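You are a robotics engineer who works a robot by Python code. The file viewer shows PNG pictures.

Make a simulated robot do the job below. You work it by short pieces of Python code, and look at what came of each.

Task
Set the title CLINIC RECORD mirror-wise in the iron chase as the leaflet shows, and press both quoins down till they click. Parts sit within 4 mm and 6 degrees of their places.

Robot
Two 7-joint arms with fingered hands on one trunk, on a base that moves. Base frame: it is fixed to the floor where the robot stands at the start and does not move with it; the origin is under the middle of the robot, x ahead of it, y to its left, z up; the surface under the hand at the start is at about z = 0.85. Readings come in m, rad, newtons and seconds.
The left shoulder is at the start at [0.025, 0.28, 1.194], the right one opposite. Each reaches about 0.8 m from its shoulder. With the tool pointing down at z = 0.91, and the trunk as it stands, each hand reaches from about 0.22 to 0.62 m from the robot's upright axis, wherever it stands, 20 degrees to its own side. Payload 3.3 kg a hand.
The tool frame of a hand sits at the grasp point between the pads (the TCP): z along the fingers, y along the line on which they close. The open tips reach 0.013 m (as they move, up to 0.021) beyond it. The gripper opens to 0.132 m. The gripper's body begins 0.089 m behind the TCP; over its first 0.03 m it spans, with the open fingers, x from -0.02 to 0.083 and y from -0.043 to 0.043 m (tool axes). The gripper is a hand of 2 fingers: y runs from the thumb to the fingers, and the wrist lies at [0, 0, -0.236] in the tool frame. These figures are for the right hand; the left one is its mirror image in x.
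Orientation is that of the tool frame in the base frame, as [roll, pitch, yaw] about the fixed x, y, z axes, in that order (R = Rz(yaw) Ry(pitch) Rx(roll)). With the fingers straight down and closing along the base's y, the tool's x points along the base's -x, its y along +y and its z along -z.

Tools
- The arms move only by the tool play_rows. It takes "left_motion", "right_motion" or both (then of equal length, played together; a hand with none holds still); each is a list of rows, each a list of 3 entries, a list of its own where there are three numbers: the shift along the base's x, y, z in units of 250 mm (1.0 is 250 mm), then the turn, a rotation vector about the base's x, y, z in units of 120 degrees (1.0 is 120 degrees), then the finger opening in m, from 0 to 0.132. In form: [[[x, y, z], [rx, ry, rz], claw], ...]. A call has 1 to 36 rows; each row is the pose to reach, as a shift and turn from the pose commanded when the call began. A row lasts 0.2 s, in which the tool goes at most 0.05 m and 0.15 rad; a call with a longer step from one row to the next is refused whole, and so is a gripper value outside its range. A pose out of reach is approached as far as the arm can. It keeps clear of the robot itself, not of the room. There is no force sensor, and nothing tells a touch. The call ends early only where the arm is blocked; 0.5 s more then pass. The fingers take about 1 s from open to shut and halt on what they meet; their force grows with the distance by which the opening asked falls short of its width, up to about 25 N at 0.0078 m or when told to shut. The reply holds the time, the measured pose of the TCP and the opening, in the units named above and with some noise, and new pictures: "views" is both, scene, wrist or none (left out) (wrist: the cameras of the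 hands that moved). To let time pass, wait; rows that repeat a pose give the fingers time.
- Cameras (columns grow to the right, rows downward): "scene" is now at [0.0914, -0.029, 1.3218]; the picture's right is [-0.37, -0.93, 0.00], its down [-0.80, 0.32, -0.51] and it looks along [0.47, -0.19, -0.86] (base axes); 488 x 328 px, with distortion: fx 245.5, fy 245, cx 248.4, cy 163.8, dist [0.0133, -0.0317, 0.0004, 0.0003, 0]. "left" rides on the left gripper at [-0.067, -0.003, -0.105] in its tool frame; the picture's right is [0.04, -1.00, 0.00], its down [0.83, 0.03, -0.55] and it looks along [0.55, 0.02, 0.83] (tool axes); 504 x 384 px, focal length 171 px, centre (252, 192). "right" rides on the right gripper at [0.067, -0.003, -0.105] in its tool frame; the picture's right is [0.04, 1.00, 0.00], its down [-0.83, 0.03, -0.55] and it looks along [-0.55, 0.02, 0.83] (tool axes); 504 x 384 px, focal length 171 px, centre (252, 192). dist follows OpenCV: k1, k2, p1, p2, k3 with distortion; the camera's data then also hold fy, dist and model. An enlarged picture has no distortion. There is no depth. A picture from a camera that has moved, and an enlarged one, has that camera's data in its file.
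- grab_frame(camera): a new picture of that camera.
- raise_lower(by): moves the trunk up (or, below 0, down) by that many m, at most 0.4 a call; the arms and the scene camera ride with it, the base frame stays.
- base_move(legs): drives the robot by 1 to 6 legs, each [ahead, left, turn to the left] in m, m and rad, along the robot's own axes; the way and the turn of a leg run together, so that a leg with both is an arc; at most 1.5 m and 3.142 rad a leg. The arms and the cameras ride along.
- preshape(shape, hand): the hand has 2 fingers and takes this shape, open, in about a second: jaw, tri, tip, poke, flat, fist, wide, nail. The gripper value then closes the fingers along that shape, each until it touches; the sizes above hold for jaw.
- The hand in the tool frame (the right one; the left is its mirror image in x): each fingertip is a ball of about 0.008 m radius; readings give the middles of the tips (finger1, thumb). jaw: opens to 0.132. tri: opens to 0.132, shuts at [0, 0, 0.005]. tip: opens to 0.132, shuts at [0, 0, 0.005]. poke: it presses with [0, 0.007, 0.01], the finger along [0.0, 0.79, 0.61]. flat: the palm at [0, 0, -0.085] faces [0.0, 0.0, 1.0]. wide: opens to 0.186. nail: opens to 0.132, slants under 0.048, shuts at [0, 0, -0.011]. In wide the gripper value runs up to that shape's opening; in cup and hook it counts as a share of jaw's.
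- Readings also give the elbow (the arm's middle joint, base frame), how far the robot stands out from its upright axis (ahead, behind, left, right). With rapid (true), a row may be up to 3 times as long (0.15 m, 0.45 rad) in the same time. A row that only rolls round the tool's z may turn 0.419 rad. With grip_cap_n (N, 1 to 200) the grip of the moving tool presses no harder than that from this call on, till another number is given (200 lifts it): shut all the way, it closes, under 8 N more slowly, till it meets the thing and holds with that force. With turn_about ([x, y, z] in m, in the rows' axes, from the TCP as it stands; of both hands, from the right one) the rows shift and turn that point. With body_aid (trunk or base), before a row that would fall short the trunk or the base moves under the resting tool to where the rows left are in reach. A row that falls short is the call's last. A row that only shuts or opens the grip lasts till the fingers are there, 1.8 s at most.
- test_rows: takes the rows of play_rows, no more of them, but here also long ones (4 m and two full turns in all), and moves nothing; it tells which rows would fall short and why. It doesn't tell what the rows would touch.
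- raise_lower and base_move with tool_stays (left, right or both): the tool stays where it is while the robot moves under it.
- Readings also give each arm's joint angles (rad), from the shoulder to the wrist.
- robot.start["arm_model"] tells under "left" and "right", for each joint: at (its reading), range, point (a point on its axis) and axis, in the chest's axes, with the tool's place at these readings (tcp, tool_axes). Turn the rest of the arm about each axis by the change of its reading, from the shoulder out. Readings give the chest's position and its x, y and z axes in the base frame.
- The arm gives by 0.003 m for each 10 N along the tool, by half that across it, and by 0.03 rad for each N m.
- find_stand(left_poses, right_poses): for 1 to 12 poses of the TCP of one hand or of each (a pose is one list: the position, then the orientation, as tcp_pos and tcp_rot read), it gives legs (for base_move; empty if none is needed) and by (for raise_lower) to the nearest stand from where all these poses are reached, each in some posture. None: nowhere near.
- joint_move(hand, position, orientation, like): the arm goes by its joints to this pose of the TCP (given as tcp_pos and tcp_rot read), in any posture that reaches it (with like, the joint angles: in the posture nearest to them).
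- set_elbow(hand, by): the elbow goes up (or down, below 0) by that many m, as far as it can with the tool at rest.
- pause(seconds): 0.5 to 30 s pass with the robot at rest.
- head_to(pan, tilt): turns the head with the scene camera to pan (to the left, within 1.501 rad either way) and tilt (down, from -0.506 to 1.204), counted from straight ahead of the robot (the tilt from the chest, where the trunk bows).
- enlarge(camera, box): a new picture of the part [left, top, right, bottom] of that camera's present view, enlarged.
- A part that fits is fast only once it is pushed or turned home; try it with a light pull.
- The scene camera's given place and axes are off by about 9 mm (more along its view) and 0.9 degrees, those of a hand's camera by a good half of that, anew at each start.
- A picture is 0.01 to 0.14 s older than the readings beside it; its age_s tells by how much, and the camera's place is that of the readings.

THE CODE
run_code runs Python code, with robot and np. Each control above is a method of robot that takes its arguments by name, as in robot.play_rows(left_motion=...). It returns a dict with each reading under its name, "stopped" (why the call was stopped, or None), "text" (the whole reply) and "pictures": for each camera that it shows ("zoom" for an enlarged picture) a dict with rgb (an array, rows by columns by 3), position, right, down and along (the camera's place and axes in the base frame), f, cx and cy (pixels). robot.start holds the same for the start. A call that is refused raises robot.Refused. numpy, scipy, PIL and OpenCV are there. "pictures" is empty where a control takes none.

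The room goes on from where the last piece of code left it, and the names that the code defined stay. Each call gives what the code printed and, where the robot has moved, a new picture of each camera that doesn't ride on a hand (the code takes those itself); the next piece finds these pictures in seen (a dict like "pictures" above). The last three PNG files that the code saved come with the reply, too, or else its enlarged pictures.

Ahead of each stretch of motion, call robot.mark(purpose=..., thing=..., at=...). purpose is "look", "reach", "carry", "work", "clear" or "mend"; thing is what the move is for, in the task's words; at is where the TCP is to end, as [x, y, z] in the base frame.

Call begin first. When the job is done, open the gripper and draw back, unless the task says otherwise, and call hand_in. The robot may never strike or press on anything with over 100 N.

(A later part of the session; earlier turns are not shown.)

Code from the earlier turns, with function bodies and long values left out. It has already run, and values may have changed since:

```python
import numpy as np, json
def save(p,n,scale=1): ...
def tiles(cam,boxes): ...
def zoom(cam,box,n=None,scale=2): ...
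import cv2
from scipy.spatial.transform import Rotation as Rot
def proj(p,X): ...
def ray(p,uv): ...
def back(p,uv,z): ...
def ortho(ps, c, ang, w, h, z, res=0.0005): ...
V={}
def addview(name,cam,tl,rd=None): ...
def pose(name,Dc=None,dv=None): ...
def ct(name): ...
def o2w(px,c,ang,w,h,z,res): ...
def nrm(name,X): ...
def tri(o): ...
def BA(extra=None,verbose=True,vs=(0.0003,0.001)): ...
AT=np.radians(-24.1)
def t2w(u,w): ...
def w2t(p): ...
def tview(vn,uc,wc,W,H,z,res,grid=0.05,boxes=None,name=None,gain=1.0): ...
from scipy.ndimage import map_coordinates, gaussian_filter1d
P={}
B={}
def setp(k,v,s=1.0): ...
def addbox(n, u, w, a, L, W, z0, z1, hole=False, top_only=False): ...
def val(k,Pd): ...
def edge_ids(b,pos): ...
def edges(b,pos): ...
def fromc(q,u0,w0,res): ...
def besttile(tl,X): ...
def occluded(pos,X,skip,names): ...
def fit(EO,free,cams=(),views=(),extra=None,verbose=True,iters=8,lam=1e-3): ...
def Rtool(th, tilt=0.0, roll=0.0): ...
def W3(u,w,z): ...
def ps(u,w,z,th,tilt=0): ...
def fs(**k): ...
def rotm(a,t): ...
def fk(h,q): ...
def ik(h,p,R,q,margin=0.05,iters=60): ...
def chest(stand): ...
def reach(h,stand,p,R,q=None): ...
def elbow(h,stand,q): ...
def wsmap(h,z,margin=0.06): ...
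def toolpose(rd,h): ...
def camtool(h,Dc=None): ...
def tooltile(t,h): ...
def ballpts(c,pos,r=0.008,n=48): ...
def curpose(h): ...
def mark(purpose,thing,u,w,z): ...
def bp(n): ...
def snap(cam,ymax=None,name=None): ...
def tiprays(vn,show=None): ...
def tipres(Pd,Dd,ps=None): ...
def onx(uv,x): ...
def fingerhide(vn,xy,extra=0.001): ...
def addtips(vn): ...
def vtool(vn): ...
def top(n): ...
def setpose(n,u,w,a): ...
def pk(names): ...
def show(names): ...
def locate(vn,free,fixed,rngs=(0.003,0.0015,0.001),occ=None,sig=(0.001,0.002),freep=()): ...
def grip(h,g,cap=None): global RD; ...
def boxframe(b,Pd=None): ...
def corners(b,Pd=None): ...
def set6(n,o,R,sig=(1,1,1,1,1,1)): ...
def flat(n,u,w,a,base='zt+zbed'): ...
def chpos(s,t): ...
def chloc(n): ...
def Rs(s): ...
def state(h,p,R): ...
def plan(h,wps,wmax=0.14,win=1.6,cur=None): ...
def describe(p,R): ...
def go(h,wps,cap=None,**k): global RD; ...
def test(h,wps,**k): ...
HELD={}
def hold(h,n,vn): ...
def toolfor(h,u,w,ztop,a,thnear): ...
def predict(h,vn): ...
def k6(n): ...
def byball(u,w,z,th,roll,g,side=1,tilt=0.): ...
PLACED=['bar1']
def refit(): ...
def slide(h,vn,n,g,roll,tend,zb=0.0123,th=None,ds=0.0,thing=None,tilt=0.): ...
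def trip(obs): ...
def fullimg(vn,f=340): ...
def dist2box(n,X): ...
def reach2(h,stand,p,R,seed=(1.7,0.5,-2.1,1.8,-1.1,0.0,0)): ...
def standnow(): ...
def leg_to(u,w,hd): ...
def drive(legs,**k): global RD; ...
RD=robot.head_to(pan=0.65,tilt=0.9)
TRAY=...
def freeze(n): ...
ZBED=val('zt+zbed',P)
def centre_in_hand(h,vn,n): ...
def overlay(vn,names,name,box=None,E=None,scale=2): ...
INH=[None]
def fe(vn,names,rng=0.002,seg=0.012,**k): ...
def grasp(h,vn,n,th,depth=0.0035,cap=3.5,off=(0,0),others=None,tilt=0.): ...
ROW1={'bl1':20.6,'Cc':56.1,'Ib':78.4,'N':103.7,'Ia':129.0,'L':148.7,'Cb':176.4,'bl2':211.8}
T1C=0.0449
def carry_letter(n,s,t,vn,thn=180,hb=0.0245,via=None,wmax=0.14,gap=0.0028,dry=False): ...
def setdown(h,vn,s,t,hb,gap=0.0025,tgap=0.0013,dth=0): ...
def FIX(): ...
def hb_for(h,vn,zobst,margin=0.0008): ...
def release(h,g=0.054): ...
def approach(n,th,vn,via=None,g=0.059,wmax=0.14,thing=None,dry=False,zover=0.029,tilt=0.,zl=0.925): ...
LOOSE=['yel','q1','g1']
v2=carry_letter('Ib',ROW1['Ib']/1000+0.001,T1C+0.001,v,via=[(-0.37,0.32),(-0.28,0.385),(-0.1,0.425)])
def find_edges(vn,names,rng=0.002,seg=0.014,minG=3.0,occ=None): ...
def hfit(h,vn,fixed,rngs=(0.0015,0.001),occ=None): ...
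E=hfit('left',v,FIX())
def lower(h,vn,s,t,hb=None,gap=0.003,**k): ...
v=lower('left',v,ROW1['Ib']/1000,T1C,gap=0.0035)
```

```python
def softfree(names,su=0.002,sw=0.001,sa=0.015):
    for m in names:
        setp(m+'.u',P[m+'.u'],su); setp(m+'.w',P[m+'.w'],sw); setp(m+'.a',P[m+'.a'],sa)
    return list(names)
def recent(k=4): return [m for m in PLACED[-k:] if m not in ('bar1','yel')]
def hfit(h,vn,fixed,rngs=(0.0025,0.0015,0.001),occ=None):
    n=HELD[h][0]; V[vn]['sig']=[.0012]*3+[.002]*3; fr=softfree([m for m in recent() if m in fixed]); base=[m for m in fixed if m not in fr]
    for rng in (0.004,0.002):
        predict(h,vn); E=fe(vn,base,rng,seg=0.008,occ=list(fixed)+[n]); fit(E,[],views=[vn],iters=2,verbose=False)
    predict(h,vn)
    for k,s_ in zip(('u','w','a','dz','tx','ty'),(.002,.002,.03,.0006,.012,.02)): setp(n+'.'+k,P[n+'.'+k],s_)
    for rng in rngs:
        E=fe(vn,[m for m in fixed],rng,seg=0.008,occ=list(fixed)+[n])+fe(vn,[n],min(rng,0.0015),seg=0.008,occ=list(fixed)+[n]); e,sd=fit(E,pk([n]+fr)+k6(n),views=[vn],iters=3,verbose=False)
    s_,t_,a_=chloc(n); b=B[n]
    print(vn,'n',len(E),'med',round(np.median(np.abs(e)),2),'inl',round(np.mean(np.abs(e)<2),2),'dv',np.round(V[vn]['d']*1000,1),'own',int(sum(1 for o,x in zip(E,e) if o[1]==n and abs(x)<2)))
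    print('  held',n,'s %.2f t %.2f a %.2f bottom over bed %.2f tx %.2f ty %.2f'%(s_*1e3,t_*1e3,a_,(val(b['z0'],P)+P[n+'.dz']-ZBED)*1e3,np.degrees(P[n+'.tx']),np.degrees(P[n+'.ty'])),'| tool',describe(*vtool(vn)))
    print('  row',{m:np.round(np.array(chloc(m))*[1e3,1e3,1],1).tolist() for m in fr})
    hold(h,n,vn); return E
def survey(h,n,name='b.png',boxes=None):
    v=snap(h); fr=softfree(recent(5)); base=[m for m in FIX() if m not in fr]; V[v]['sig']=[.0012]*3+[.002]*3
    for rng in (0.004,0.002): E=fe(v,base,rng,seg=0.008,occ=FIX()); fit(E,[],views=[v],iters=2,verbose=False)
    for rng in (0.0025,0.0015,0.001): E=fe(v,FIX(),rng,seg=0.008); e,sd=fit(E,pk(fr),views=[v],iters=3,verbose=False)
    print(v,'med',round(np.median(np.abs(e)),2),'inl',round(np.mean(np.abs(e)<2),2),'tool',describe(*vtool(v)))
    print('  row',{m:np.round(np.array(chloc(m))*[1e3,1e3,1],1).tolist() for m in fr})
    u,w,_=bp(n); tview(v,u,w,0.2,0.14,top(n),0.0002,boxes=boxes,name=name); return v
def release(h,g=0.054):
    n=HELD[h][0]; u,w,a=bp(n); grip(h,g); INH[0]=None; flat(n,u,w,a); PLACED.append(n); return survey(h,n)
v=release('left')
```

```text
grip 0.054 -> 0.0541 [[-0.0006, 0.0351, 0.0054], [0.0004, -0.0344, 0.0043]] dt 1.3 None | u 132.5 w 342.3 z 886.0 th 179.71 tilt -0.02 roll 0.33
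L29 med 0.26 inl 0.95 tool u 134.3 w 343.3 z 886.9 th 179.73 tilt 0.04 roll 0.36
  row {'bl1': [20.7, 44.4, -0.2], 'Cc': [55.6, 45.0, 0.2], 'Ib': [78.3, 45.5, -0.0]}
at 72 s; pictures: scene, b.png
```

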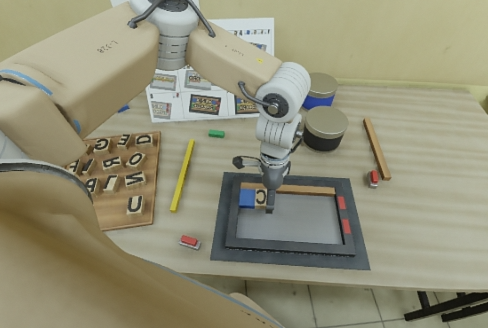

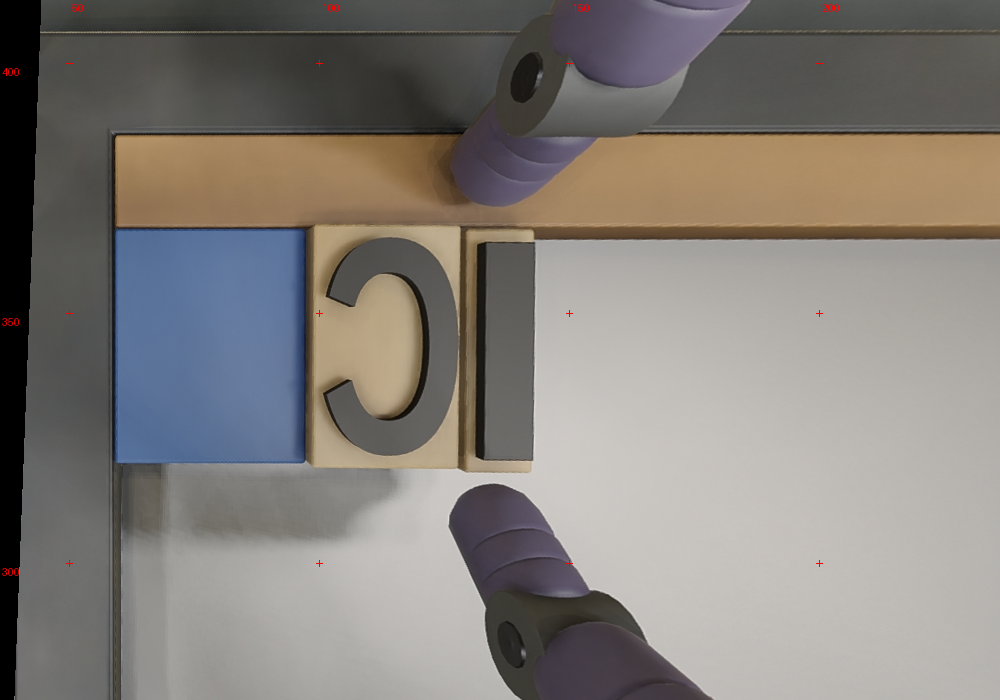

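```python
v1=approach('N',296.8,v,via=[(-0.08,0.42)],g=0.058)
```

```text
19 rows: every row is in reach
19 rows; stopped: None | aim [-231.4  379.5  904. ] [296.73   0.     0.  ] | at u -232.1 w 378.7 z 903.3 th 296.78 tilt 0.06 roll -0.17 | width 0.0576
  q [1.677, 1.7, -1.944, 2.093, -1.328, -0.152, 1.431] tips [[-0.0003, 0.0369, 0.0056], [0.0004, -0.0366, 0.005]] t 76.5
L30 n 179 med 0.56 inl 0.89 dv [ 0.7 -1.  -0.6  1.2 -1.3  1.9] {'Ca': 0, 'G': 9, 'E': 12, 'D': 13, 'F': 0, 'Ia': 0, 'Ra': 11, 'O': 18, 'Cb': 11, 'P': 9, 'L': 8, 'Rb': 7, 'U': 8, 'yel': 23, 'q1': 0, 'g1': 18, 'N': 13}
  tool u -231.8 w 379.8 z 902.8 th 296.89 tilt 0.14 roll -0.11
L30 n 177 med 0.41 inl 0.97 dv [ 0.7 -1.  -0.6  1.3 -1.4  1.9] {'N': 14, 'Ca': 0, 'G': 9, 'E': 13, 'D': 15, 'F': 0, 'Ia': 0, 'Ra': 11, 'O': 17, 'Cb': 14, 'P': 10, 'L': 8, 'Rb': 11, 'U': 8, 'yel': 23, 'q1': 0, 'g1': 18}
  N [-231.42, 379.49, -63.55]
  tool u -231.8 w 379.8 z 902.8 th 296.89 tilt 0.15 roll -0.10
at 77 s; pictures: scene, b.png
```

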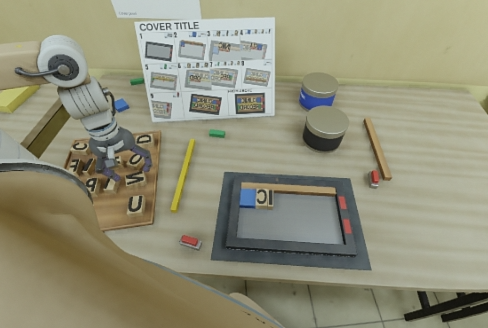

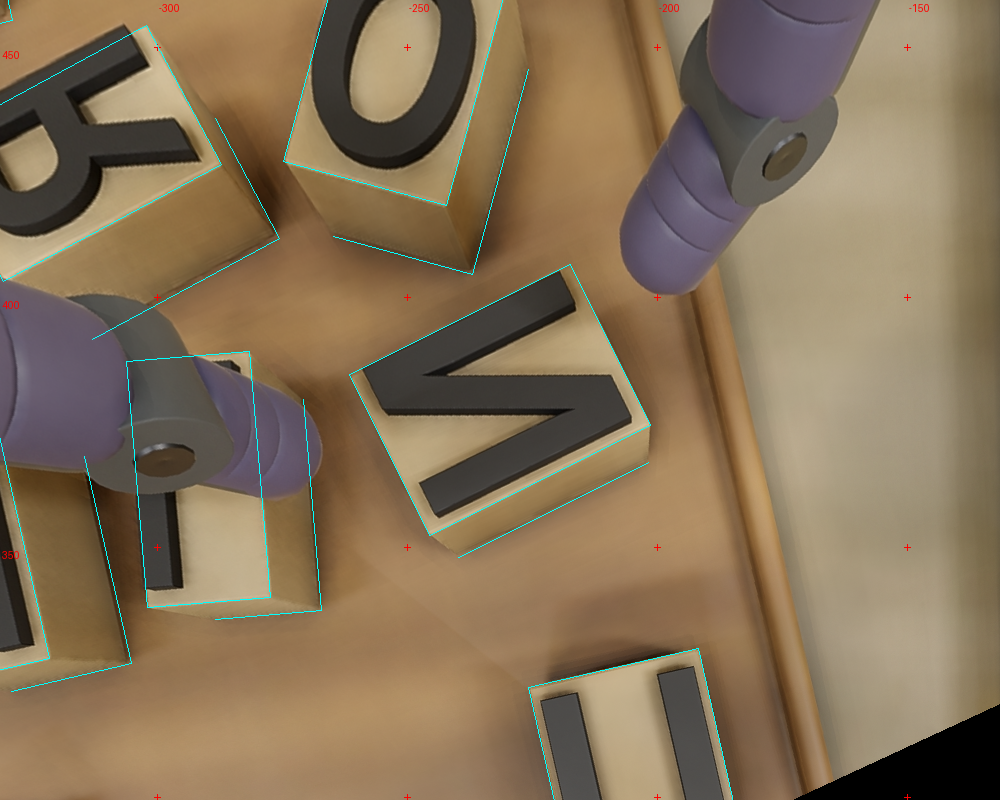

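```python
def ok_hold(h,lo=0.043,hi=0.0505): return lo<RD[h+'_width']<hi and abs(HELD[h][1][0])<0.009
v=grasp('left',v1,'N',296.8,cap=3,others=TRAY+LOOSE)
if ok_hold('left'): v2=carry_letter('N',ROW1['N']/1000,T1C+0.001,v,via=[(-0.08,0.42)])
```

```text
6 rows; stopped: None | aim [-231.4  379.5  876.5] [296.45   0.     0.  ] | at u -232.9 w 379.5 z 877.5 th 296.38 tilt -0.06 roll 0.08 | width 0.0576
  q [1.613, 1.662, -2.016, 2.037, -1.197, -0.185, 1.388] tips [[-0.0003, 0.0369, 0.0056], [0.0004, -0.0366, 0.005]] t 78.0
grip 0.0 -> 0.0453 [[-0.0004, 0.0316, 0.0059], [-0.0002, -0.0303, 0.0053]] dt 1.1 None | u -232.9 w 379.4 z 877.6 th 296.41 tilt -0.06 roll 0.04
L31 n 132 med 0.59 inl 0.86 dv [ 0.6 -1.2 -0.9 -0.5 -0.1 -0.1] {'Ca': 0, 'G': 1, 'E': 10, 'D': 8, 'F': 2, 'Ia': 0, 'Ra': 9, 'O': 14, 'Cb': 10, 'P': 9, 'L': 5, 'Rb': 6, 'U': 6, 'yel': 21, 'q1': 0, 'g1': 13}
  tool u -232.1 w 380.5 z 876.7 th 296.40 tilt -0.06 roll 0.01
L31 n 144 med 0.44 inl 0.95 dv [ 0.6 -1.2 -0.9 -0.4 -0.2 -0. ] {'N': 14, 'Ca': 0, 'G': 3, 'E': 12, 'D': 10, 'F': 2, 'Ia': 0, 'Ra': 10, 'O': 16, 'Cb': 10, 'P': 9, 'L': 5, 'Rb': 6, 'U': 7, 'yel': 20, 'q1': 0, 'g1': 13}
  N [-231.73, 379.51, -63.59]
  tool u -232.0 w 380.5 z 876.7 th 296.41 tilt -0.05 roll 0.02
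  in hand [-1.04 -0.17  1.68]
20 rows: every row is in reach
20 rows; stopped: None | aim [165.3 342.2 904.6] [ 1.8006e+02 -5.0000e-02  2.0000e-02] | at u 165.2 w 340.9 z 905.3 th 180.08 tilt 0.10 roll -0.07 | width 0.0447
  q [1.707, 0.272, -2.012, 1.667, -1.147, 0.08, 0.403] tips [[-0.0004, 0.0316, 0.0059], [-0.0002, -0.0303, 0.0053]] t 84.3
L32 n 117 med 0.44 inl 0.95 dv [-0.  -0.9 -0.5 -0.   0.7  0.8] own 14
  held N s 108.20 t 47.05 a -0.26 bottom over bed 24.11 tx 0.12 ty 0.29 | tool u 166.0 w 341.3 z 904.9 th 180.12 tilt 0.12 roll -0.11
  row {'bl1': [20.7, 44.5, -0.1], 'Cc': [55.8, 44.8, -0.4], 'Ib': [78.7, 45.6, -0.3]}
  in hand [-0.05  0.11  2.36]
at 84 s; pictures: scene, a.png, b.png
```

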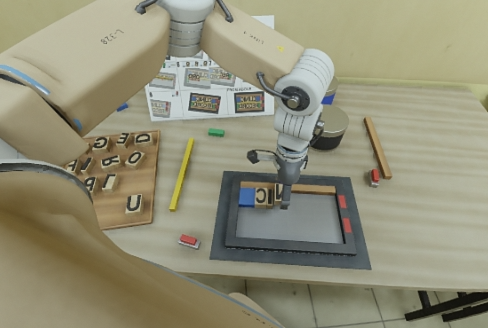

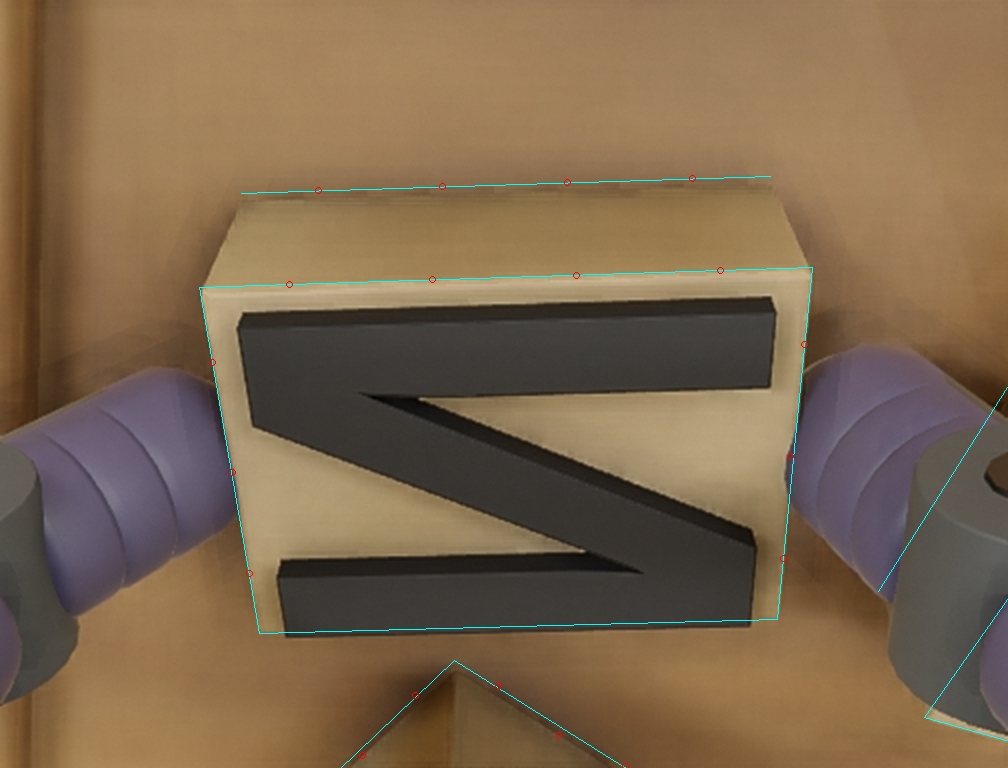

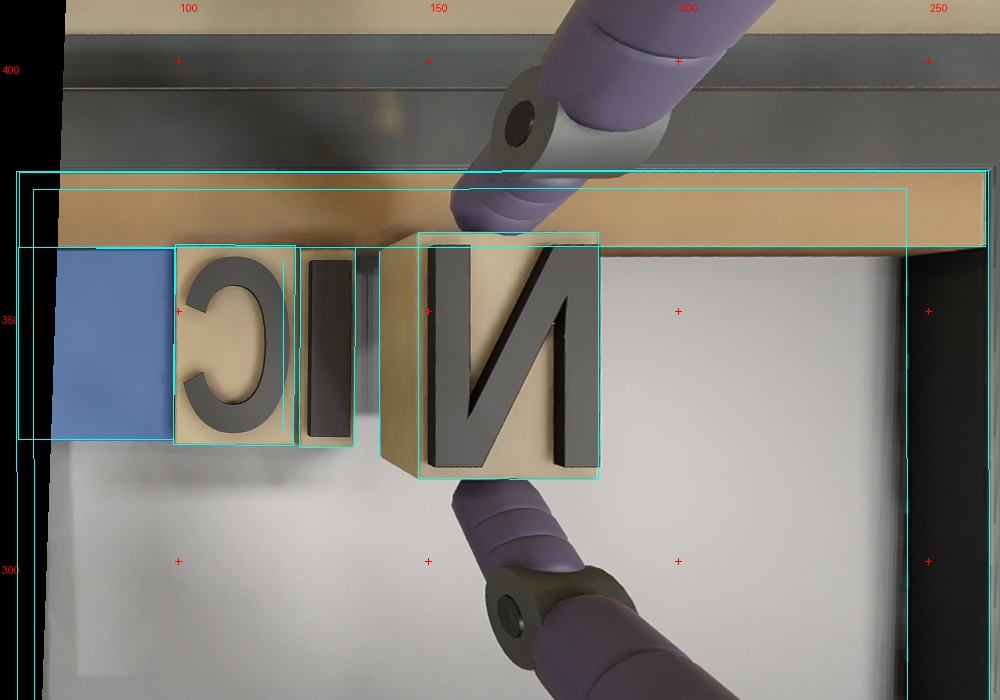

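```python
def ok_place(n,s,t,hbmax=0.009,tol=0.0016):
    s_,t_,a_=chloc(n); hb=val(B[n]['z0'],P)+P[n+'.dz']-ZBED
    return abs(s_-s)<tol and abs(t_-t)<tol and abs(a_)<1.5 and hb<hbmax and abs(P[n+'.tx'])<0.05 and abs(P[n+'.ty'])<0.06
v=lower('left',v2,ROW1['N']/1000,T1C)
if ok_place('N',ROW1['N']/1000,T1C): v=release('left')
```

```text
hb 5.7
6 rows; stopped: None | aim [161.5 343.4 886.4] [ 1.8038e+02  1.2000e-01 -1.1000e-01] | at u 159.1 w 342.9 z 888.2 th 179.96 tilt 0.09 roll -0.08 | width 0.0447
  q [1.669, 0.278, -2.032, 1.649, -1.122, 0.047, 0.382] tips [[-0.0004, 0.0316, 0.0059], [-0.0002, -0.0303, 0.0053]] t 85.7
L33 n 98 med 0.39 inl 1.0 dv [-1.2 -2.1 -0.6 -2.2 -0.4  1.4] own 13
  held N s 103.67 t 45.51 a 0.18 bottom over bed 6.58 tx 0.22 ty 0.39 | tool u 161.7 w 342.9 z 887.7 th 180.04 tilt 0.19 roll -0.01
  row {'bl1': [20.7, 44.5, 0.0], 'Cc': [55.3, 44.7, -0.9], 'Ib': [78.1, 45.9, 0.0]}
  in hand [-0.21  0.14  2.76]
grip 0.054 -> 0.0543 [[-0.0002, 0.036, 0.0061], [0.0003, -0.0342, 0.0035]] dt 1.2 None | u 159.7 w 342.5 z 888.3 th 179.96 tilt -0.37 roll 0.01
L34 med 0.62 inl 0.97 tool u 160.7 w 342.9 z 887.3 th 180.01 tilt -0.38 roll 0.17
  row {'bl1': [20.7, 44.5, 0.2], 'Cc': [55.2, 44.8, -0.6], 'Ib': [77.8, 45.8, 0.2], 'N': [102.8, 46.4, 0.0]}
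at 87 s; pictures: scene, a.png, b.png
```

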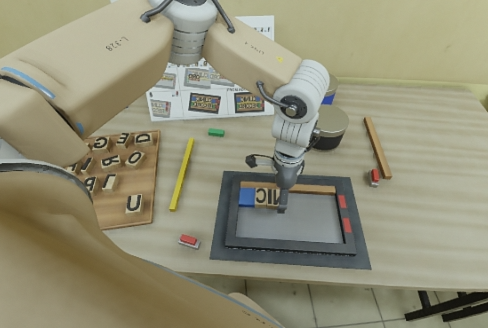

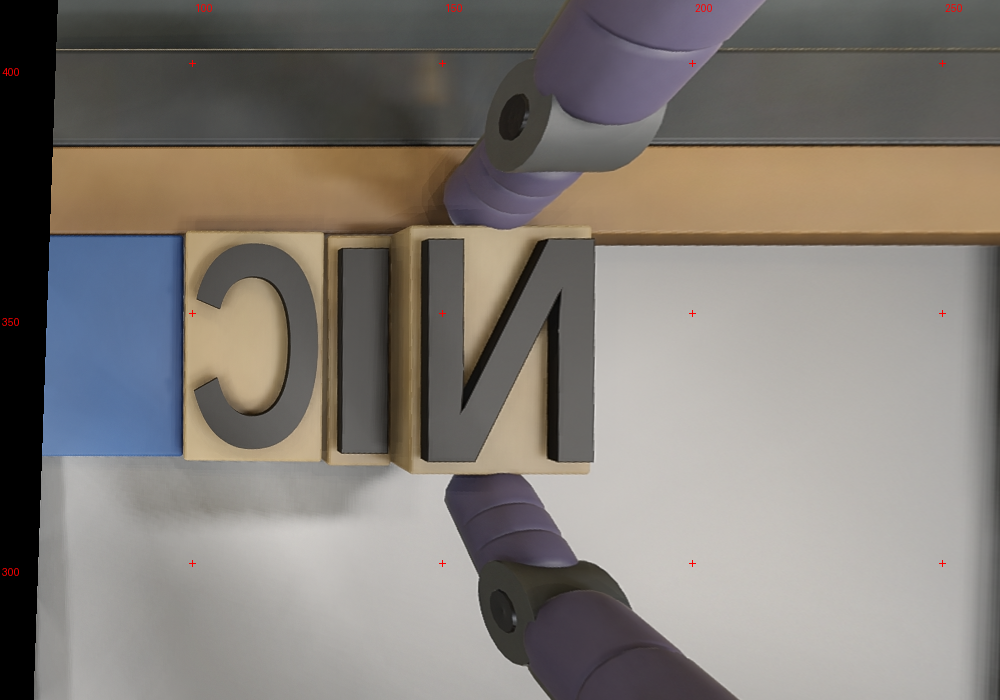

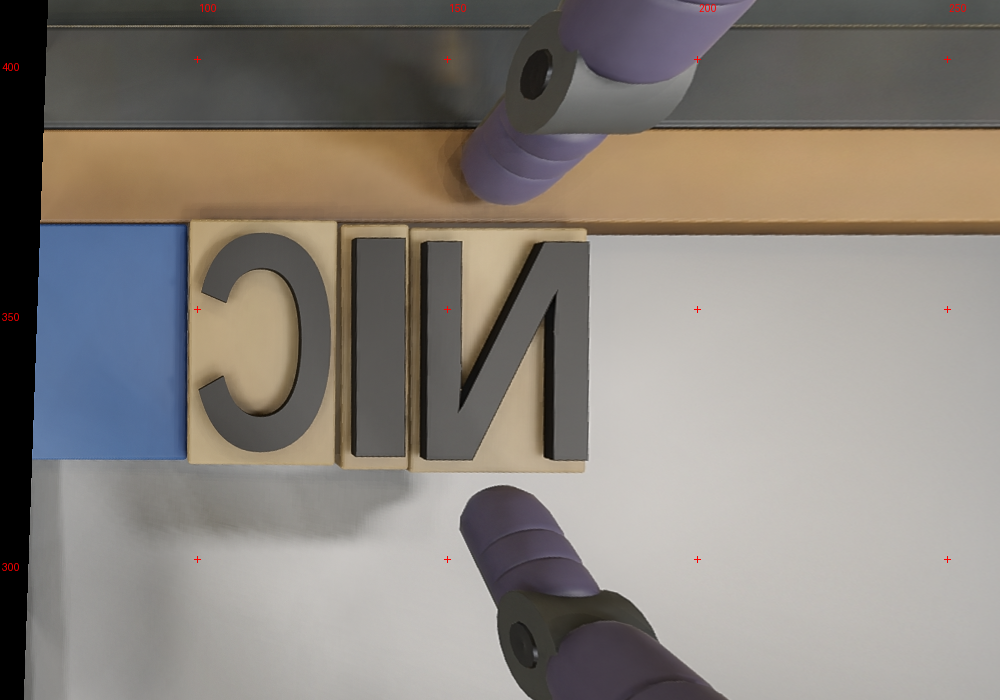

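```python
v1=approach('Ia',180.8,v,via=[(-0.1,0.425)],g=0.058)
```

```text
19 rows: every row is in reach
19 rows; stopped: None | aim [-378.9  415.7  904. ] [180.8   0.    0. ] | at u -380.2 w 413.9 z 904.3 th 180.68 tilt 0.17 roll -0.19 | width 0.0582
  q [1.384, 1.831, -1.709, 1.545, -1.243, 0.063, -1.25] tips [[0.0001, 0.037, 0.0048], [0.0001, -0.037, 0.0042]] t 91.7
L35 n 149 med 0.49 inl 0.89 dv [ 0.4 -1.5 -0.4  0.7 -0.9  2.6] {'Ca': 16, 'G': 14, 'E': 0, 'D': 0, 'F': 11, 'Ra': 10, 'O': 15, 'Cb': 12, 'P': 1, 'L': 12, 'Rb': 12, 'U': 0, 'yel': 20, 'q1': 0, 'g1': 0, 'Ia': 10}
  tool u -379.1 w 415.1 z 903.8 th 180.83 tilt 0.11 roll -0.15
L35 n 143 med 0.45 inl 0.97 dv [ 0.4 -1.5 -0.4  0.6 -1.   2.4] {'Ia': 10, 'Ca': 16, 'G': 15, 'E': 0, 'D': 1, 'F': 11, 'Ra': 13, 'O': 15, 'Cb': 12, 'P': 1, 'L': 12, 'Rb': 12, 'U': 0, 'yel': 20, 'q1': 0, 'g1': 0}
  Ia [-378.9, 415.79, 0.58]
  tool u -379.1 w 415.1 z 903.8 th 180.82 tilt 0.11 roll -0.15
at 92 s; pictures: scene, b.png
```

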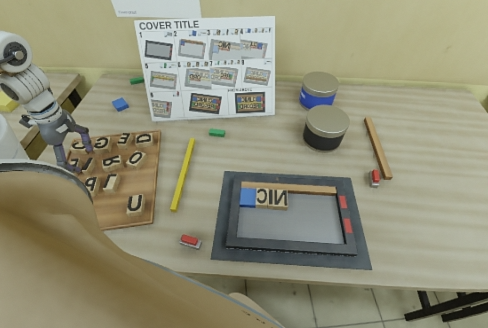

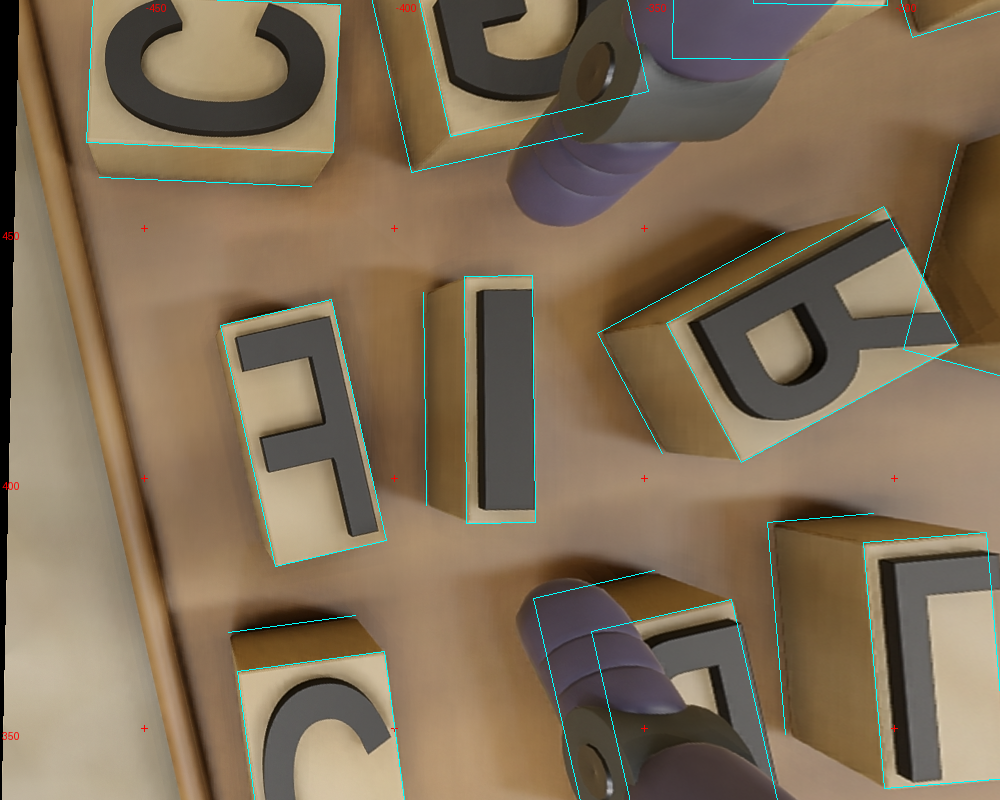

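```python
v=grasp('left',v1,'Ia',180.8,cap=3,depth=0.004,others=TRAY+LOOSE)
if ok_hold('left'):
    n,oh,Rh=HELD['left']; e=Rot.from_matrix(Rh).as_euler('ZYX',degrees=True); print(e)
    v2=carry_letter('Ia',ROW1['Ia']/1000,T1C+0.001,v,via=[(-0.1,0.425)],hb=0.028)
```

```text
6 rows; stopped: None | aim [-378.9  415.8  876. ] [180.58   0.     0.  ] | at u -379.6 w 414.7 z 875.5 th 180.69 tilt 0.25 roll -0.30 | width 0.0582
  q [1.349, 1.787, -1.813, 1.51, -1.105, 0.082, -1.236] tips [[0.0001, 0.037, 0.0048], [0.0001, -0.037, 0.0042]] t 93.2
grip 0.0 -> 0.046 [[-0.0002, 0.0313, 0.0045], [0.0004, -0.0307, 0.005]] dt 1.1 None | u -379.6 w 414.7 z 875.8 th 180.70 tilt 0.25 roll -0.24
L36 n 111 med 0.54 inl 0.87 dv [ 0.6 -1.1 -0.1  0.1 -1.6  1.2] {'Ca': 15, 'G': 12, 'E': 0, 'D': 0, 'F': 12, 'Ra': 9, 'O': 12, 'Cb': 12, 'P': 1, 'L': 7, 'Rb': 13, 'U': 0, 'yel': 4, 'q1': 0, 'g1': 0}
  tool u -378.9 w 415.9 z 875.6 th 180.76 tilt 0.21 roll -0.16
L36 n 117 med 0.4 inl 0.97 dv [ 0.6 -1.1 -0.1  0.  -1.7  1. ] {'Ia': 10, 'Ca': 16, 'G': 12, 'E': 0, 'D': 0, 'F': 12, 'Ra': 13, 'O': 12, 'Cb': 12, 'P': 1, 'L': 9, 'Rb': 13, 'U': 0, 'yel': 4, 'q1': 0, 'g1': 0}
  Ia [-379.03, 415.91, 0.73]
  tool u -378.9 w 415.9 z 875.6 th 180.75 tilt 0.21 roll -0.15
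  in hand [-0.18  0.01  0.6 ]
[ 2.74169523e-02 -2.10372735e-01 -1.79852697e+02]
20 rows: every row is in reach
20 rows; stopped: None | aim [189.8 342.4 907. ] [ 1.8009e+02  2.1000e-01 -1.5000e-01] | at u 188.8 w 342.1 z 907.0 th 180.23 tilt 0.17 roll -0.14 | width 0.0459
  q [1.674, 0.202, -1.957, 1.538, -1.199, 0.098, 0.36] tips [[-0.0002, 0.0313, 0.0045], [0.0004, -0.0307, 0.005]] t 99.5
L37 n 129 med 0.44 inl 0.98 dv [-1.  -2.6  0.4 -0.1 -3.8  2. ] own 16
  held Ia s 134.48 t 45.73 a 0.40 bottom over bed 27.92 tx 0.07 ty -0.85 | tool u 191.5 w 342.7 z 907.4 th 180.35 tilt 0.09 roll 0.07
  row {'bl1': [20.7, 44.5, 0.2], 'Cc': [55.8, 44.8, -0.6], 'Ib': [78.1, 45.7, 0.0], 'N': [103.5, 46.4, 0.1]}
  in hand [0.8  0.19 1.05]
at 100 s; pictures: scene, a.png, b.png
```

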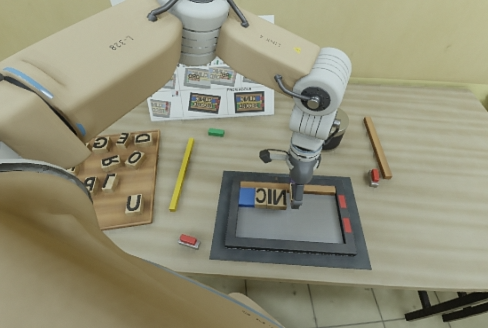

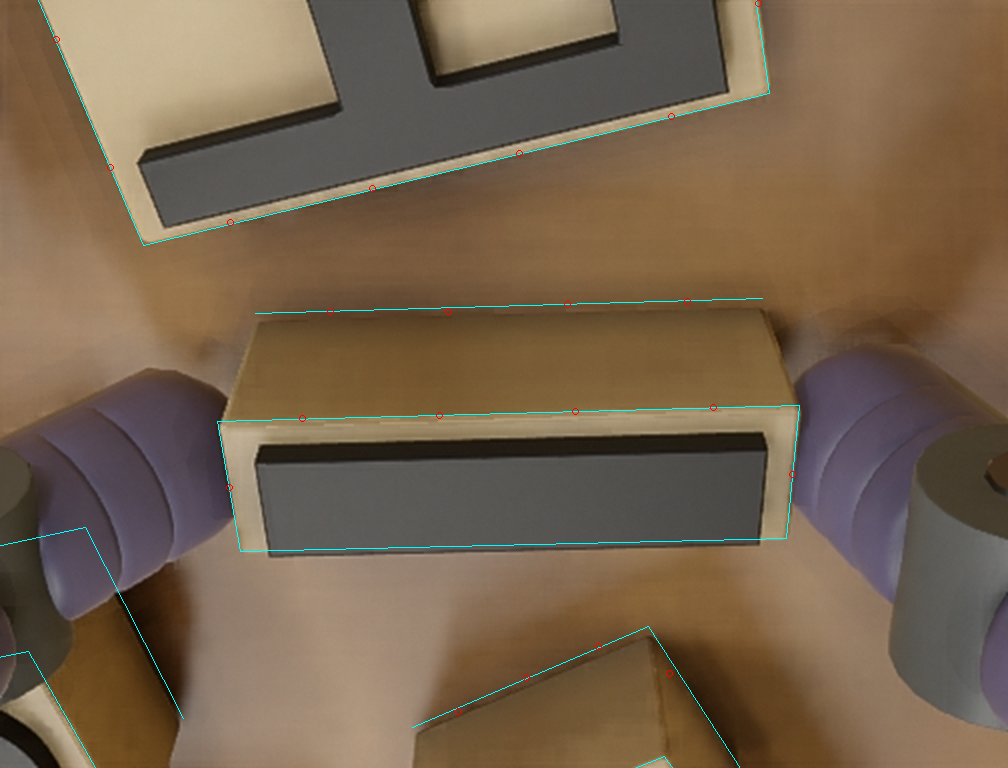

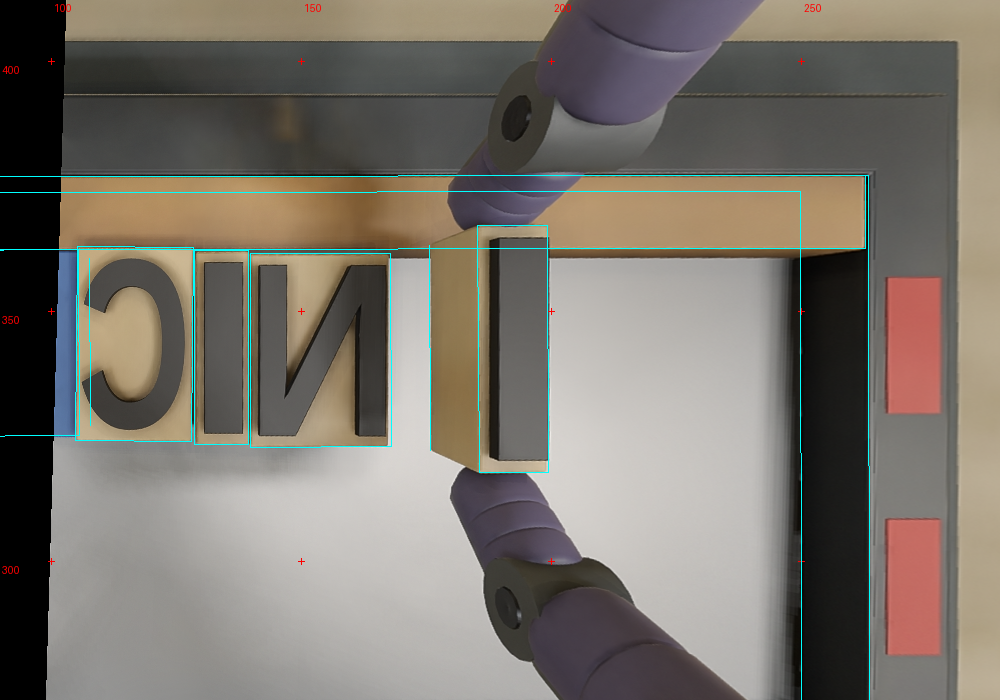

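```python
v=lower('left',v2,ROW1['Ia']/1000,T1C-0.0004)
if ok_place('Ia',ROW1['Ia']/1000,T1C): v=release('left')
```

```text
hb 6.9
7 rows; stopped: None | aim [186.  343.9 886.4] [1.7995e+02 9.0000e-02 7.0000e-02] | at u 184.5 w 342.3 z 886.0 th 179.74 tilt 0.16 roll 0.11 | width 0.0463
  q [1.632, 0.211, -1.979, 1.529, -1.169, 0.059, 0.333] tips [[-0.0002, 0.0315, 0.0053], [0.0002, -0.0304, 0.0035]] t 101.1
L38 n 106 med 0.47 inl 0.94 dv [-0.  -2.1  1.7  1.6 -4.1  0.9] own 10
  held Ia s 129.34 t 45.14 a -0.33 bottom over bed 7.75 tx 0.15 ty -0.88 | tool u 186.1 w 343.5 z 887.5 th 179.79 tilt -0.01 roll 0.29
  row {'bl1': [20.7, 44.5, 0.2], 'Cc': [56.0, 44.8, -0.6], 'Ib': [78.6, 45.7, 0.1], 'N': [102.3, 46.5, -0.1]}
  in hand [1.   0.36 1.32]
grip 0.054 -> 0.0522 [[0.0003, 0.0354, 0.0061], [-0.0001, -0.0327, 0.0038]] dt 1.3 None | u 184.0 w 342.3 z 885.9 th 179.77 tilt 0.11 roll 0.16
L39 med 0.58 inl 0.91 tool u 185.6 w 343.5 z 887.4 th 179.81 tilt -0.07 roll 0.34
  row {'bl1': [20.7, 44.5, 0.2], 'Cc': [55.9, 44.8, -0.6], 'Ib': [78.5, 45.7, 0.2], 'N': [102.2, 46.6, -0.2], 'Ia': [128.4, 45.5, 0.3]}
at 102 s; pictures: scene, a.png, b.png
```

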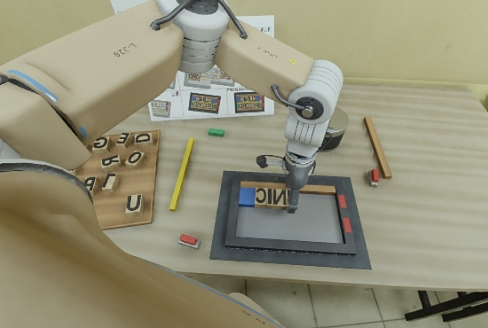

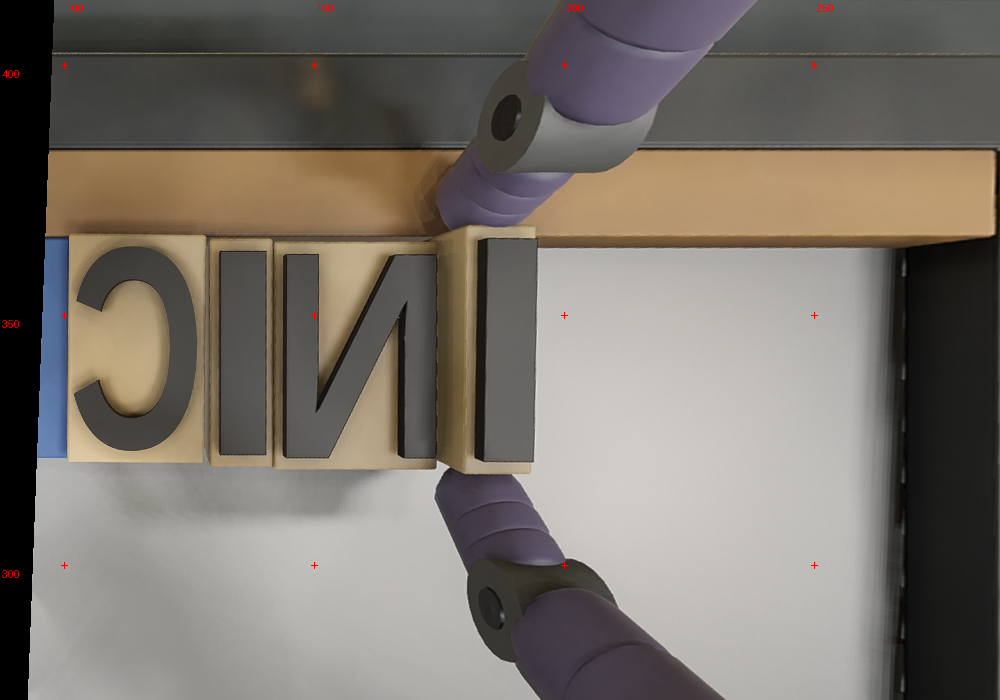

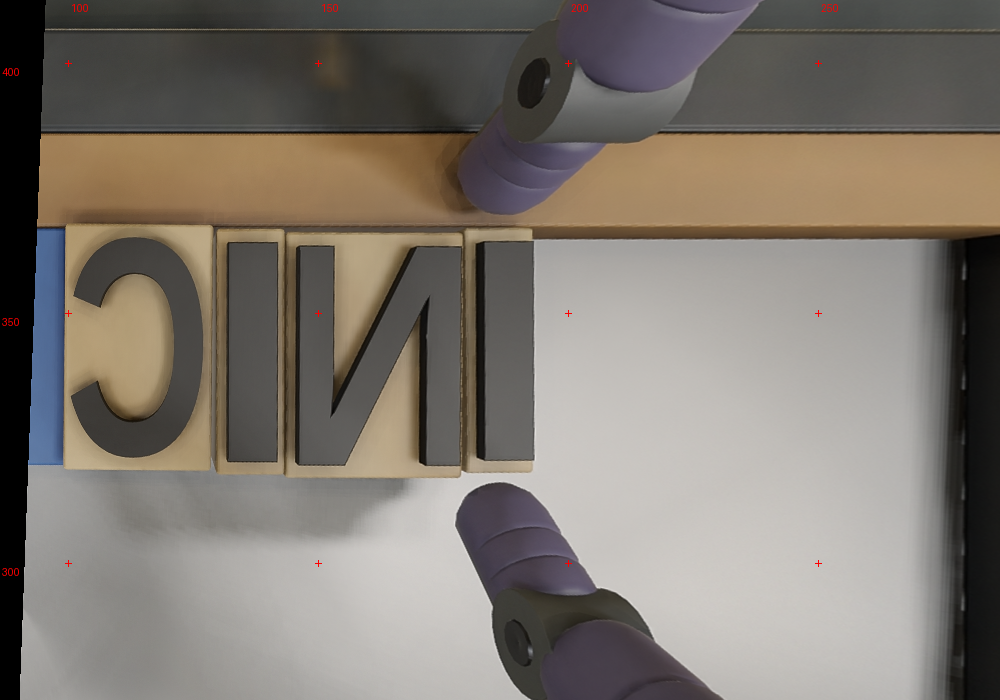

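```python
v1=approach('L',365.2,v,via=[(-0.1,0.425)],g=0.058,wmax=0.147)
```

```text
26 rows: every row is in reach
26 rows; stopped: None | aim [-291.8  363.6  904. ] [364.99   0.     0.  ] | at u -294.3 w 363.0 z 901.5 th 4.94 tilt 0.04 roll -0.46 | width 0.0576
  q [1.393, 1.883, -1.723, 2.054, -1.243, -0.108, 2.395] tips [[-0.0001, 0.037, 0.0059], [-0.0005, -0.0383, 0.0044]] t 108.8
L40 n 128 med 0.56 inl 0.82 dv [ 0.8 -1.1  1.2  0.4  0.9  1.4] {'Ca': 0, 'G': 6, 'E': 11, 'D': 8, 'F': 11, 'Ra': 7, 'O': 21, 'Cb': 11, 'P': 10, 'Rb': 0, 'U': 8, 'yel': 0, 'q1': 0, 'g1': 0, 'L': 12}
  tool u -293.6 w 364.0 z 902.7 th 5.02 tilt 0.05 roll -0.41
L40 n 123 med 0.51 inl 0.92 dv [ 0.8 -1.1  1.2  0.3  0.9  1.3] {'L': 12, 'Ca': 0, 'G': 6, 'E': 13, 'D': 8, 'F': 13, 'Ra': 9, 'O': 21, 'Cb': 13, 'P': 10, 'Rb': 0, 'U': 8, 'yel': 0, 'q1': 0, 'g1': 0}
  L [-291.85, 363.54, 5.04]
  tool u -293.6 w 364.0 z 902.7 th 5.02 tilt 0.05 roll -0.41
at 109 s; pictures: scene, b.png
```

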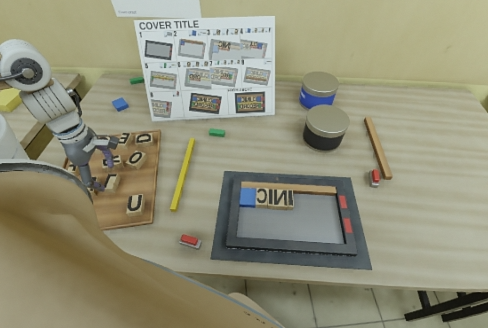

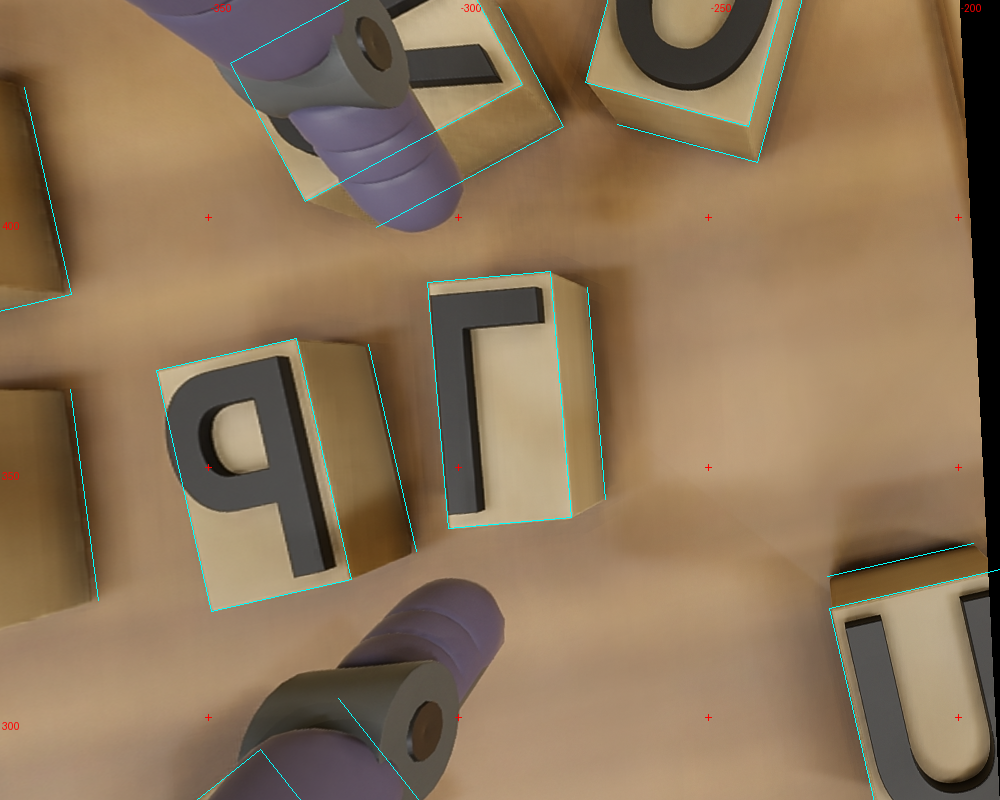

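```python
v=grasp('left',v1,'L',365.2,cap=3,depth=0.004,others=TRAY+LOOSE)
if ok_hold('left'): v2=carry_letter('L',ROW1['L']/1000,T1C+0.001,v,via=[(-0.1,0.425)],hb=0.028,wmax=0.147)
```

```text
6 rows; stopped: None | aim [-291.9  363.5  876. ] [365.04   0.     0.  ] | at u -292.5 w 363.4 z 877.0 th 5.01 tilt 0.09 roll 0.13 | width 0.0576
  q [1.354, 1.831, -1.817, 2.0, -1.122, -0.134, 2.377] tips [[-0.0001, 0.037, 0.0059], [-0.0005, -0.0383, 0.0044]] t 110.3
grip 0.0 -> 0.0461 [[-0.0003, 0.0295, 0.005], [-0.0007, -0.0316, 0.0053]] dt 1.1 None | u -292.4 w 363.5 z 877.1 th 5.02 tilt 0.07 roll 0.09
L41 n 99 med 0.75 inl 0.79 dv [ 0.4 -1.5 -1.4 -0.4  1.9 -0.4] {'Ca': 0, 'G': 3, 'E': 8, 'D': 3, 'F': 9, 'Ra': 7, 'O': 20, 'Cb': 11, 'P': 10, 'Rb': 0, 'U': 7, 'yel': 0, 'q1': 0, 'g1': 0}
  tool u -291.1 w 364.3 z 875.6 th 4.99 tilt 0.01 roll 0.19
L41 n 105 med 0.61 inl 0.88 dv [ 0.4 -1.4 -1.4 -0.9  2.  -0.4] {'L': 12, 'Ca': 0, 'G': 3, 'E': 9, 'D': 3, 'F': 9, 'Ra': 8, 'O': 20, 'Cb': 11, 'P': 10, 'Rb': 0, 'U': 7, 'yel': 0, 'q1': 0, 'g1': 0}
  L [-292.0, 363.21, 5.24]
  tool u -291.1 w 364.3 z 875.6 th 4.99 tilt -0.01 roll 0.18
  in hand [ 0.97 -1.02  0.56]
28 rows: every row is in reach
28 rows; stopped: None | aim [208.3 341.4 906.9] [ 1.7981e+02 -1.0000e-02  1.8000e-01] | at u 208.6 w 340.5 z 906.8 th 179.76 tilt 0.03 roll 0.01 | width 0.0454
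  q [1.721, 0.122, -2.039, 1.471, -1.131, 0.178, 0.372] tips [[-0.0001, 0.0307, 0.0053], [-0.0002, -0.0314, 0.0045]] t 117.9
L42 n 133 med 0.45 inl 0.98 dv [ 0.1 -1.   0.6  1.3 -0.9  1.5] own 16
  held L s 153.01 t 46.94 a 0.09 bottom over bed 27.94 tx 0.29 ty 0.38 | tool u 209.4 w 341.1 z 907.3 th 179.84 tilt -0.05 roll 0.02
  row {'Cc': [55.8, 44.8, -0.4], 'Ib': [78.4, 45.7, 0.2], 'N': [102.7, 46.4, -0.0], 'Ia': [128.4, 45.4, 0.2]}
  in hand [ 1.46 -0.24  1.  ]
at 118 s; pictures: scene, a.png, b.png
```

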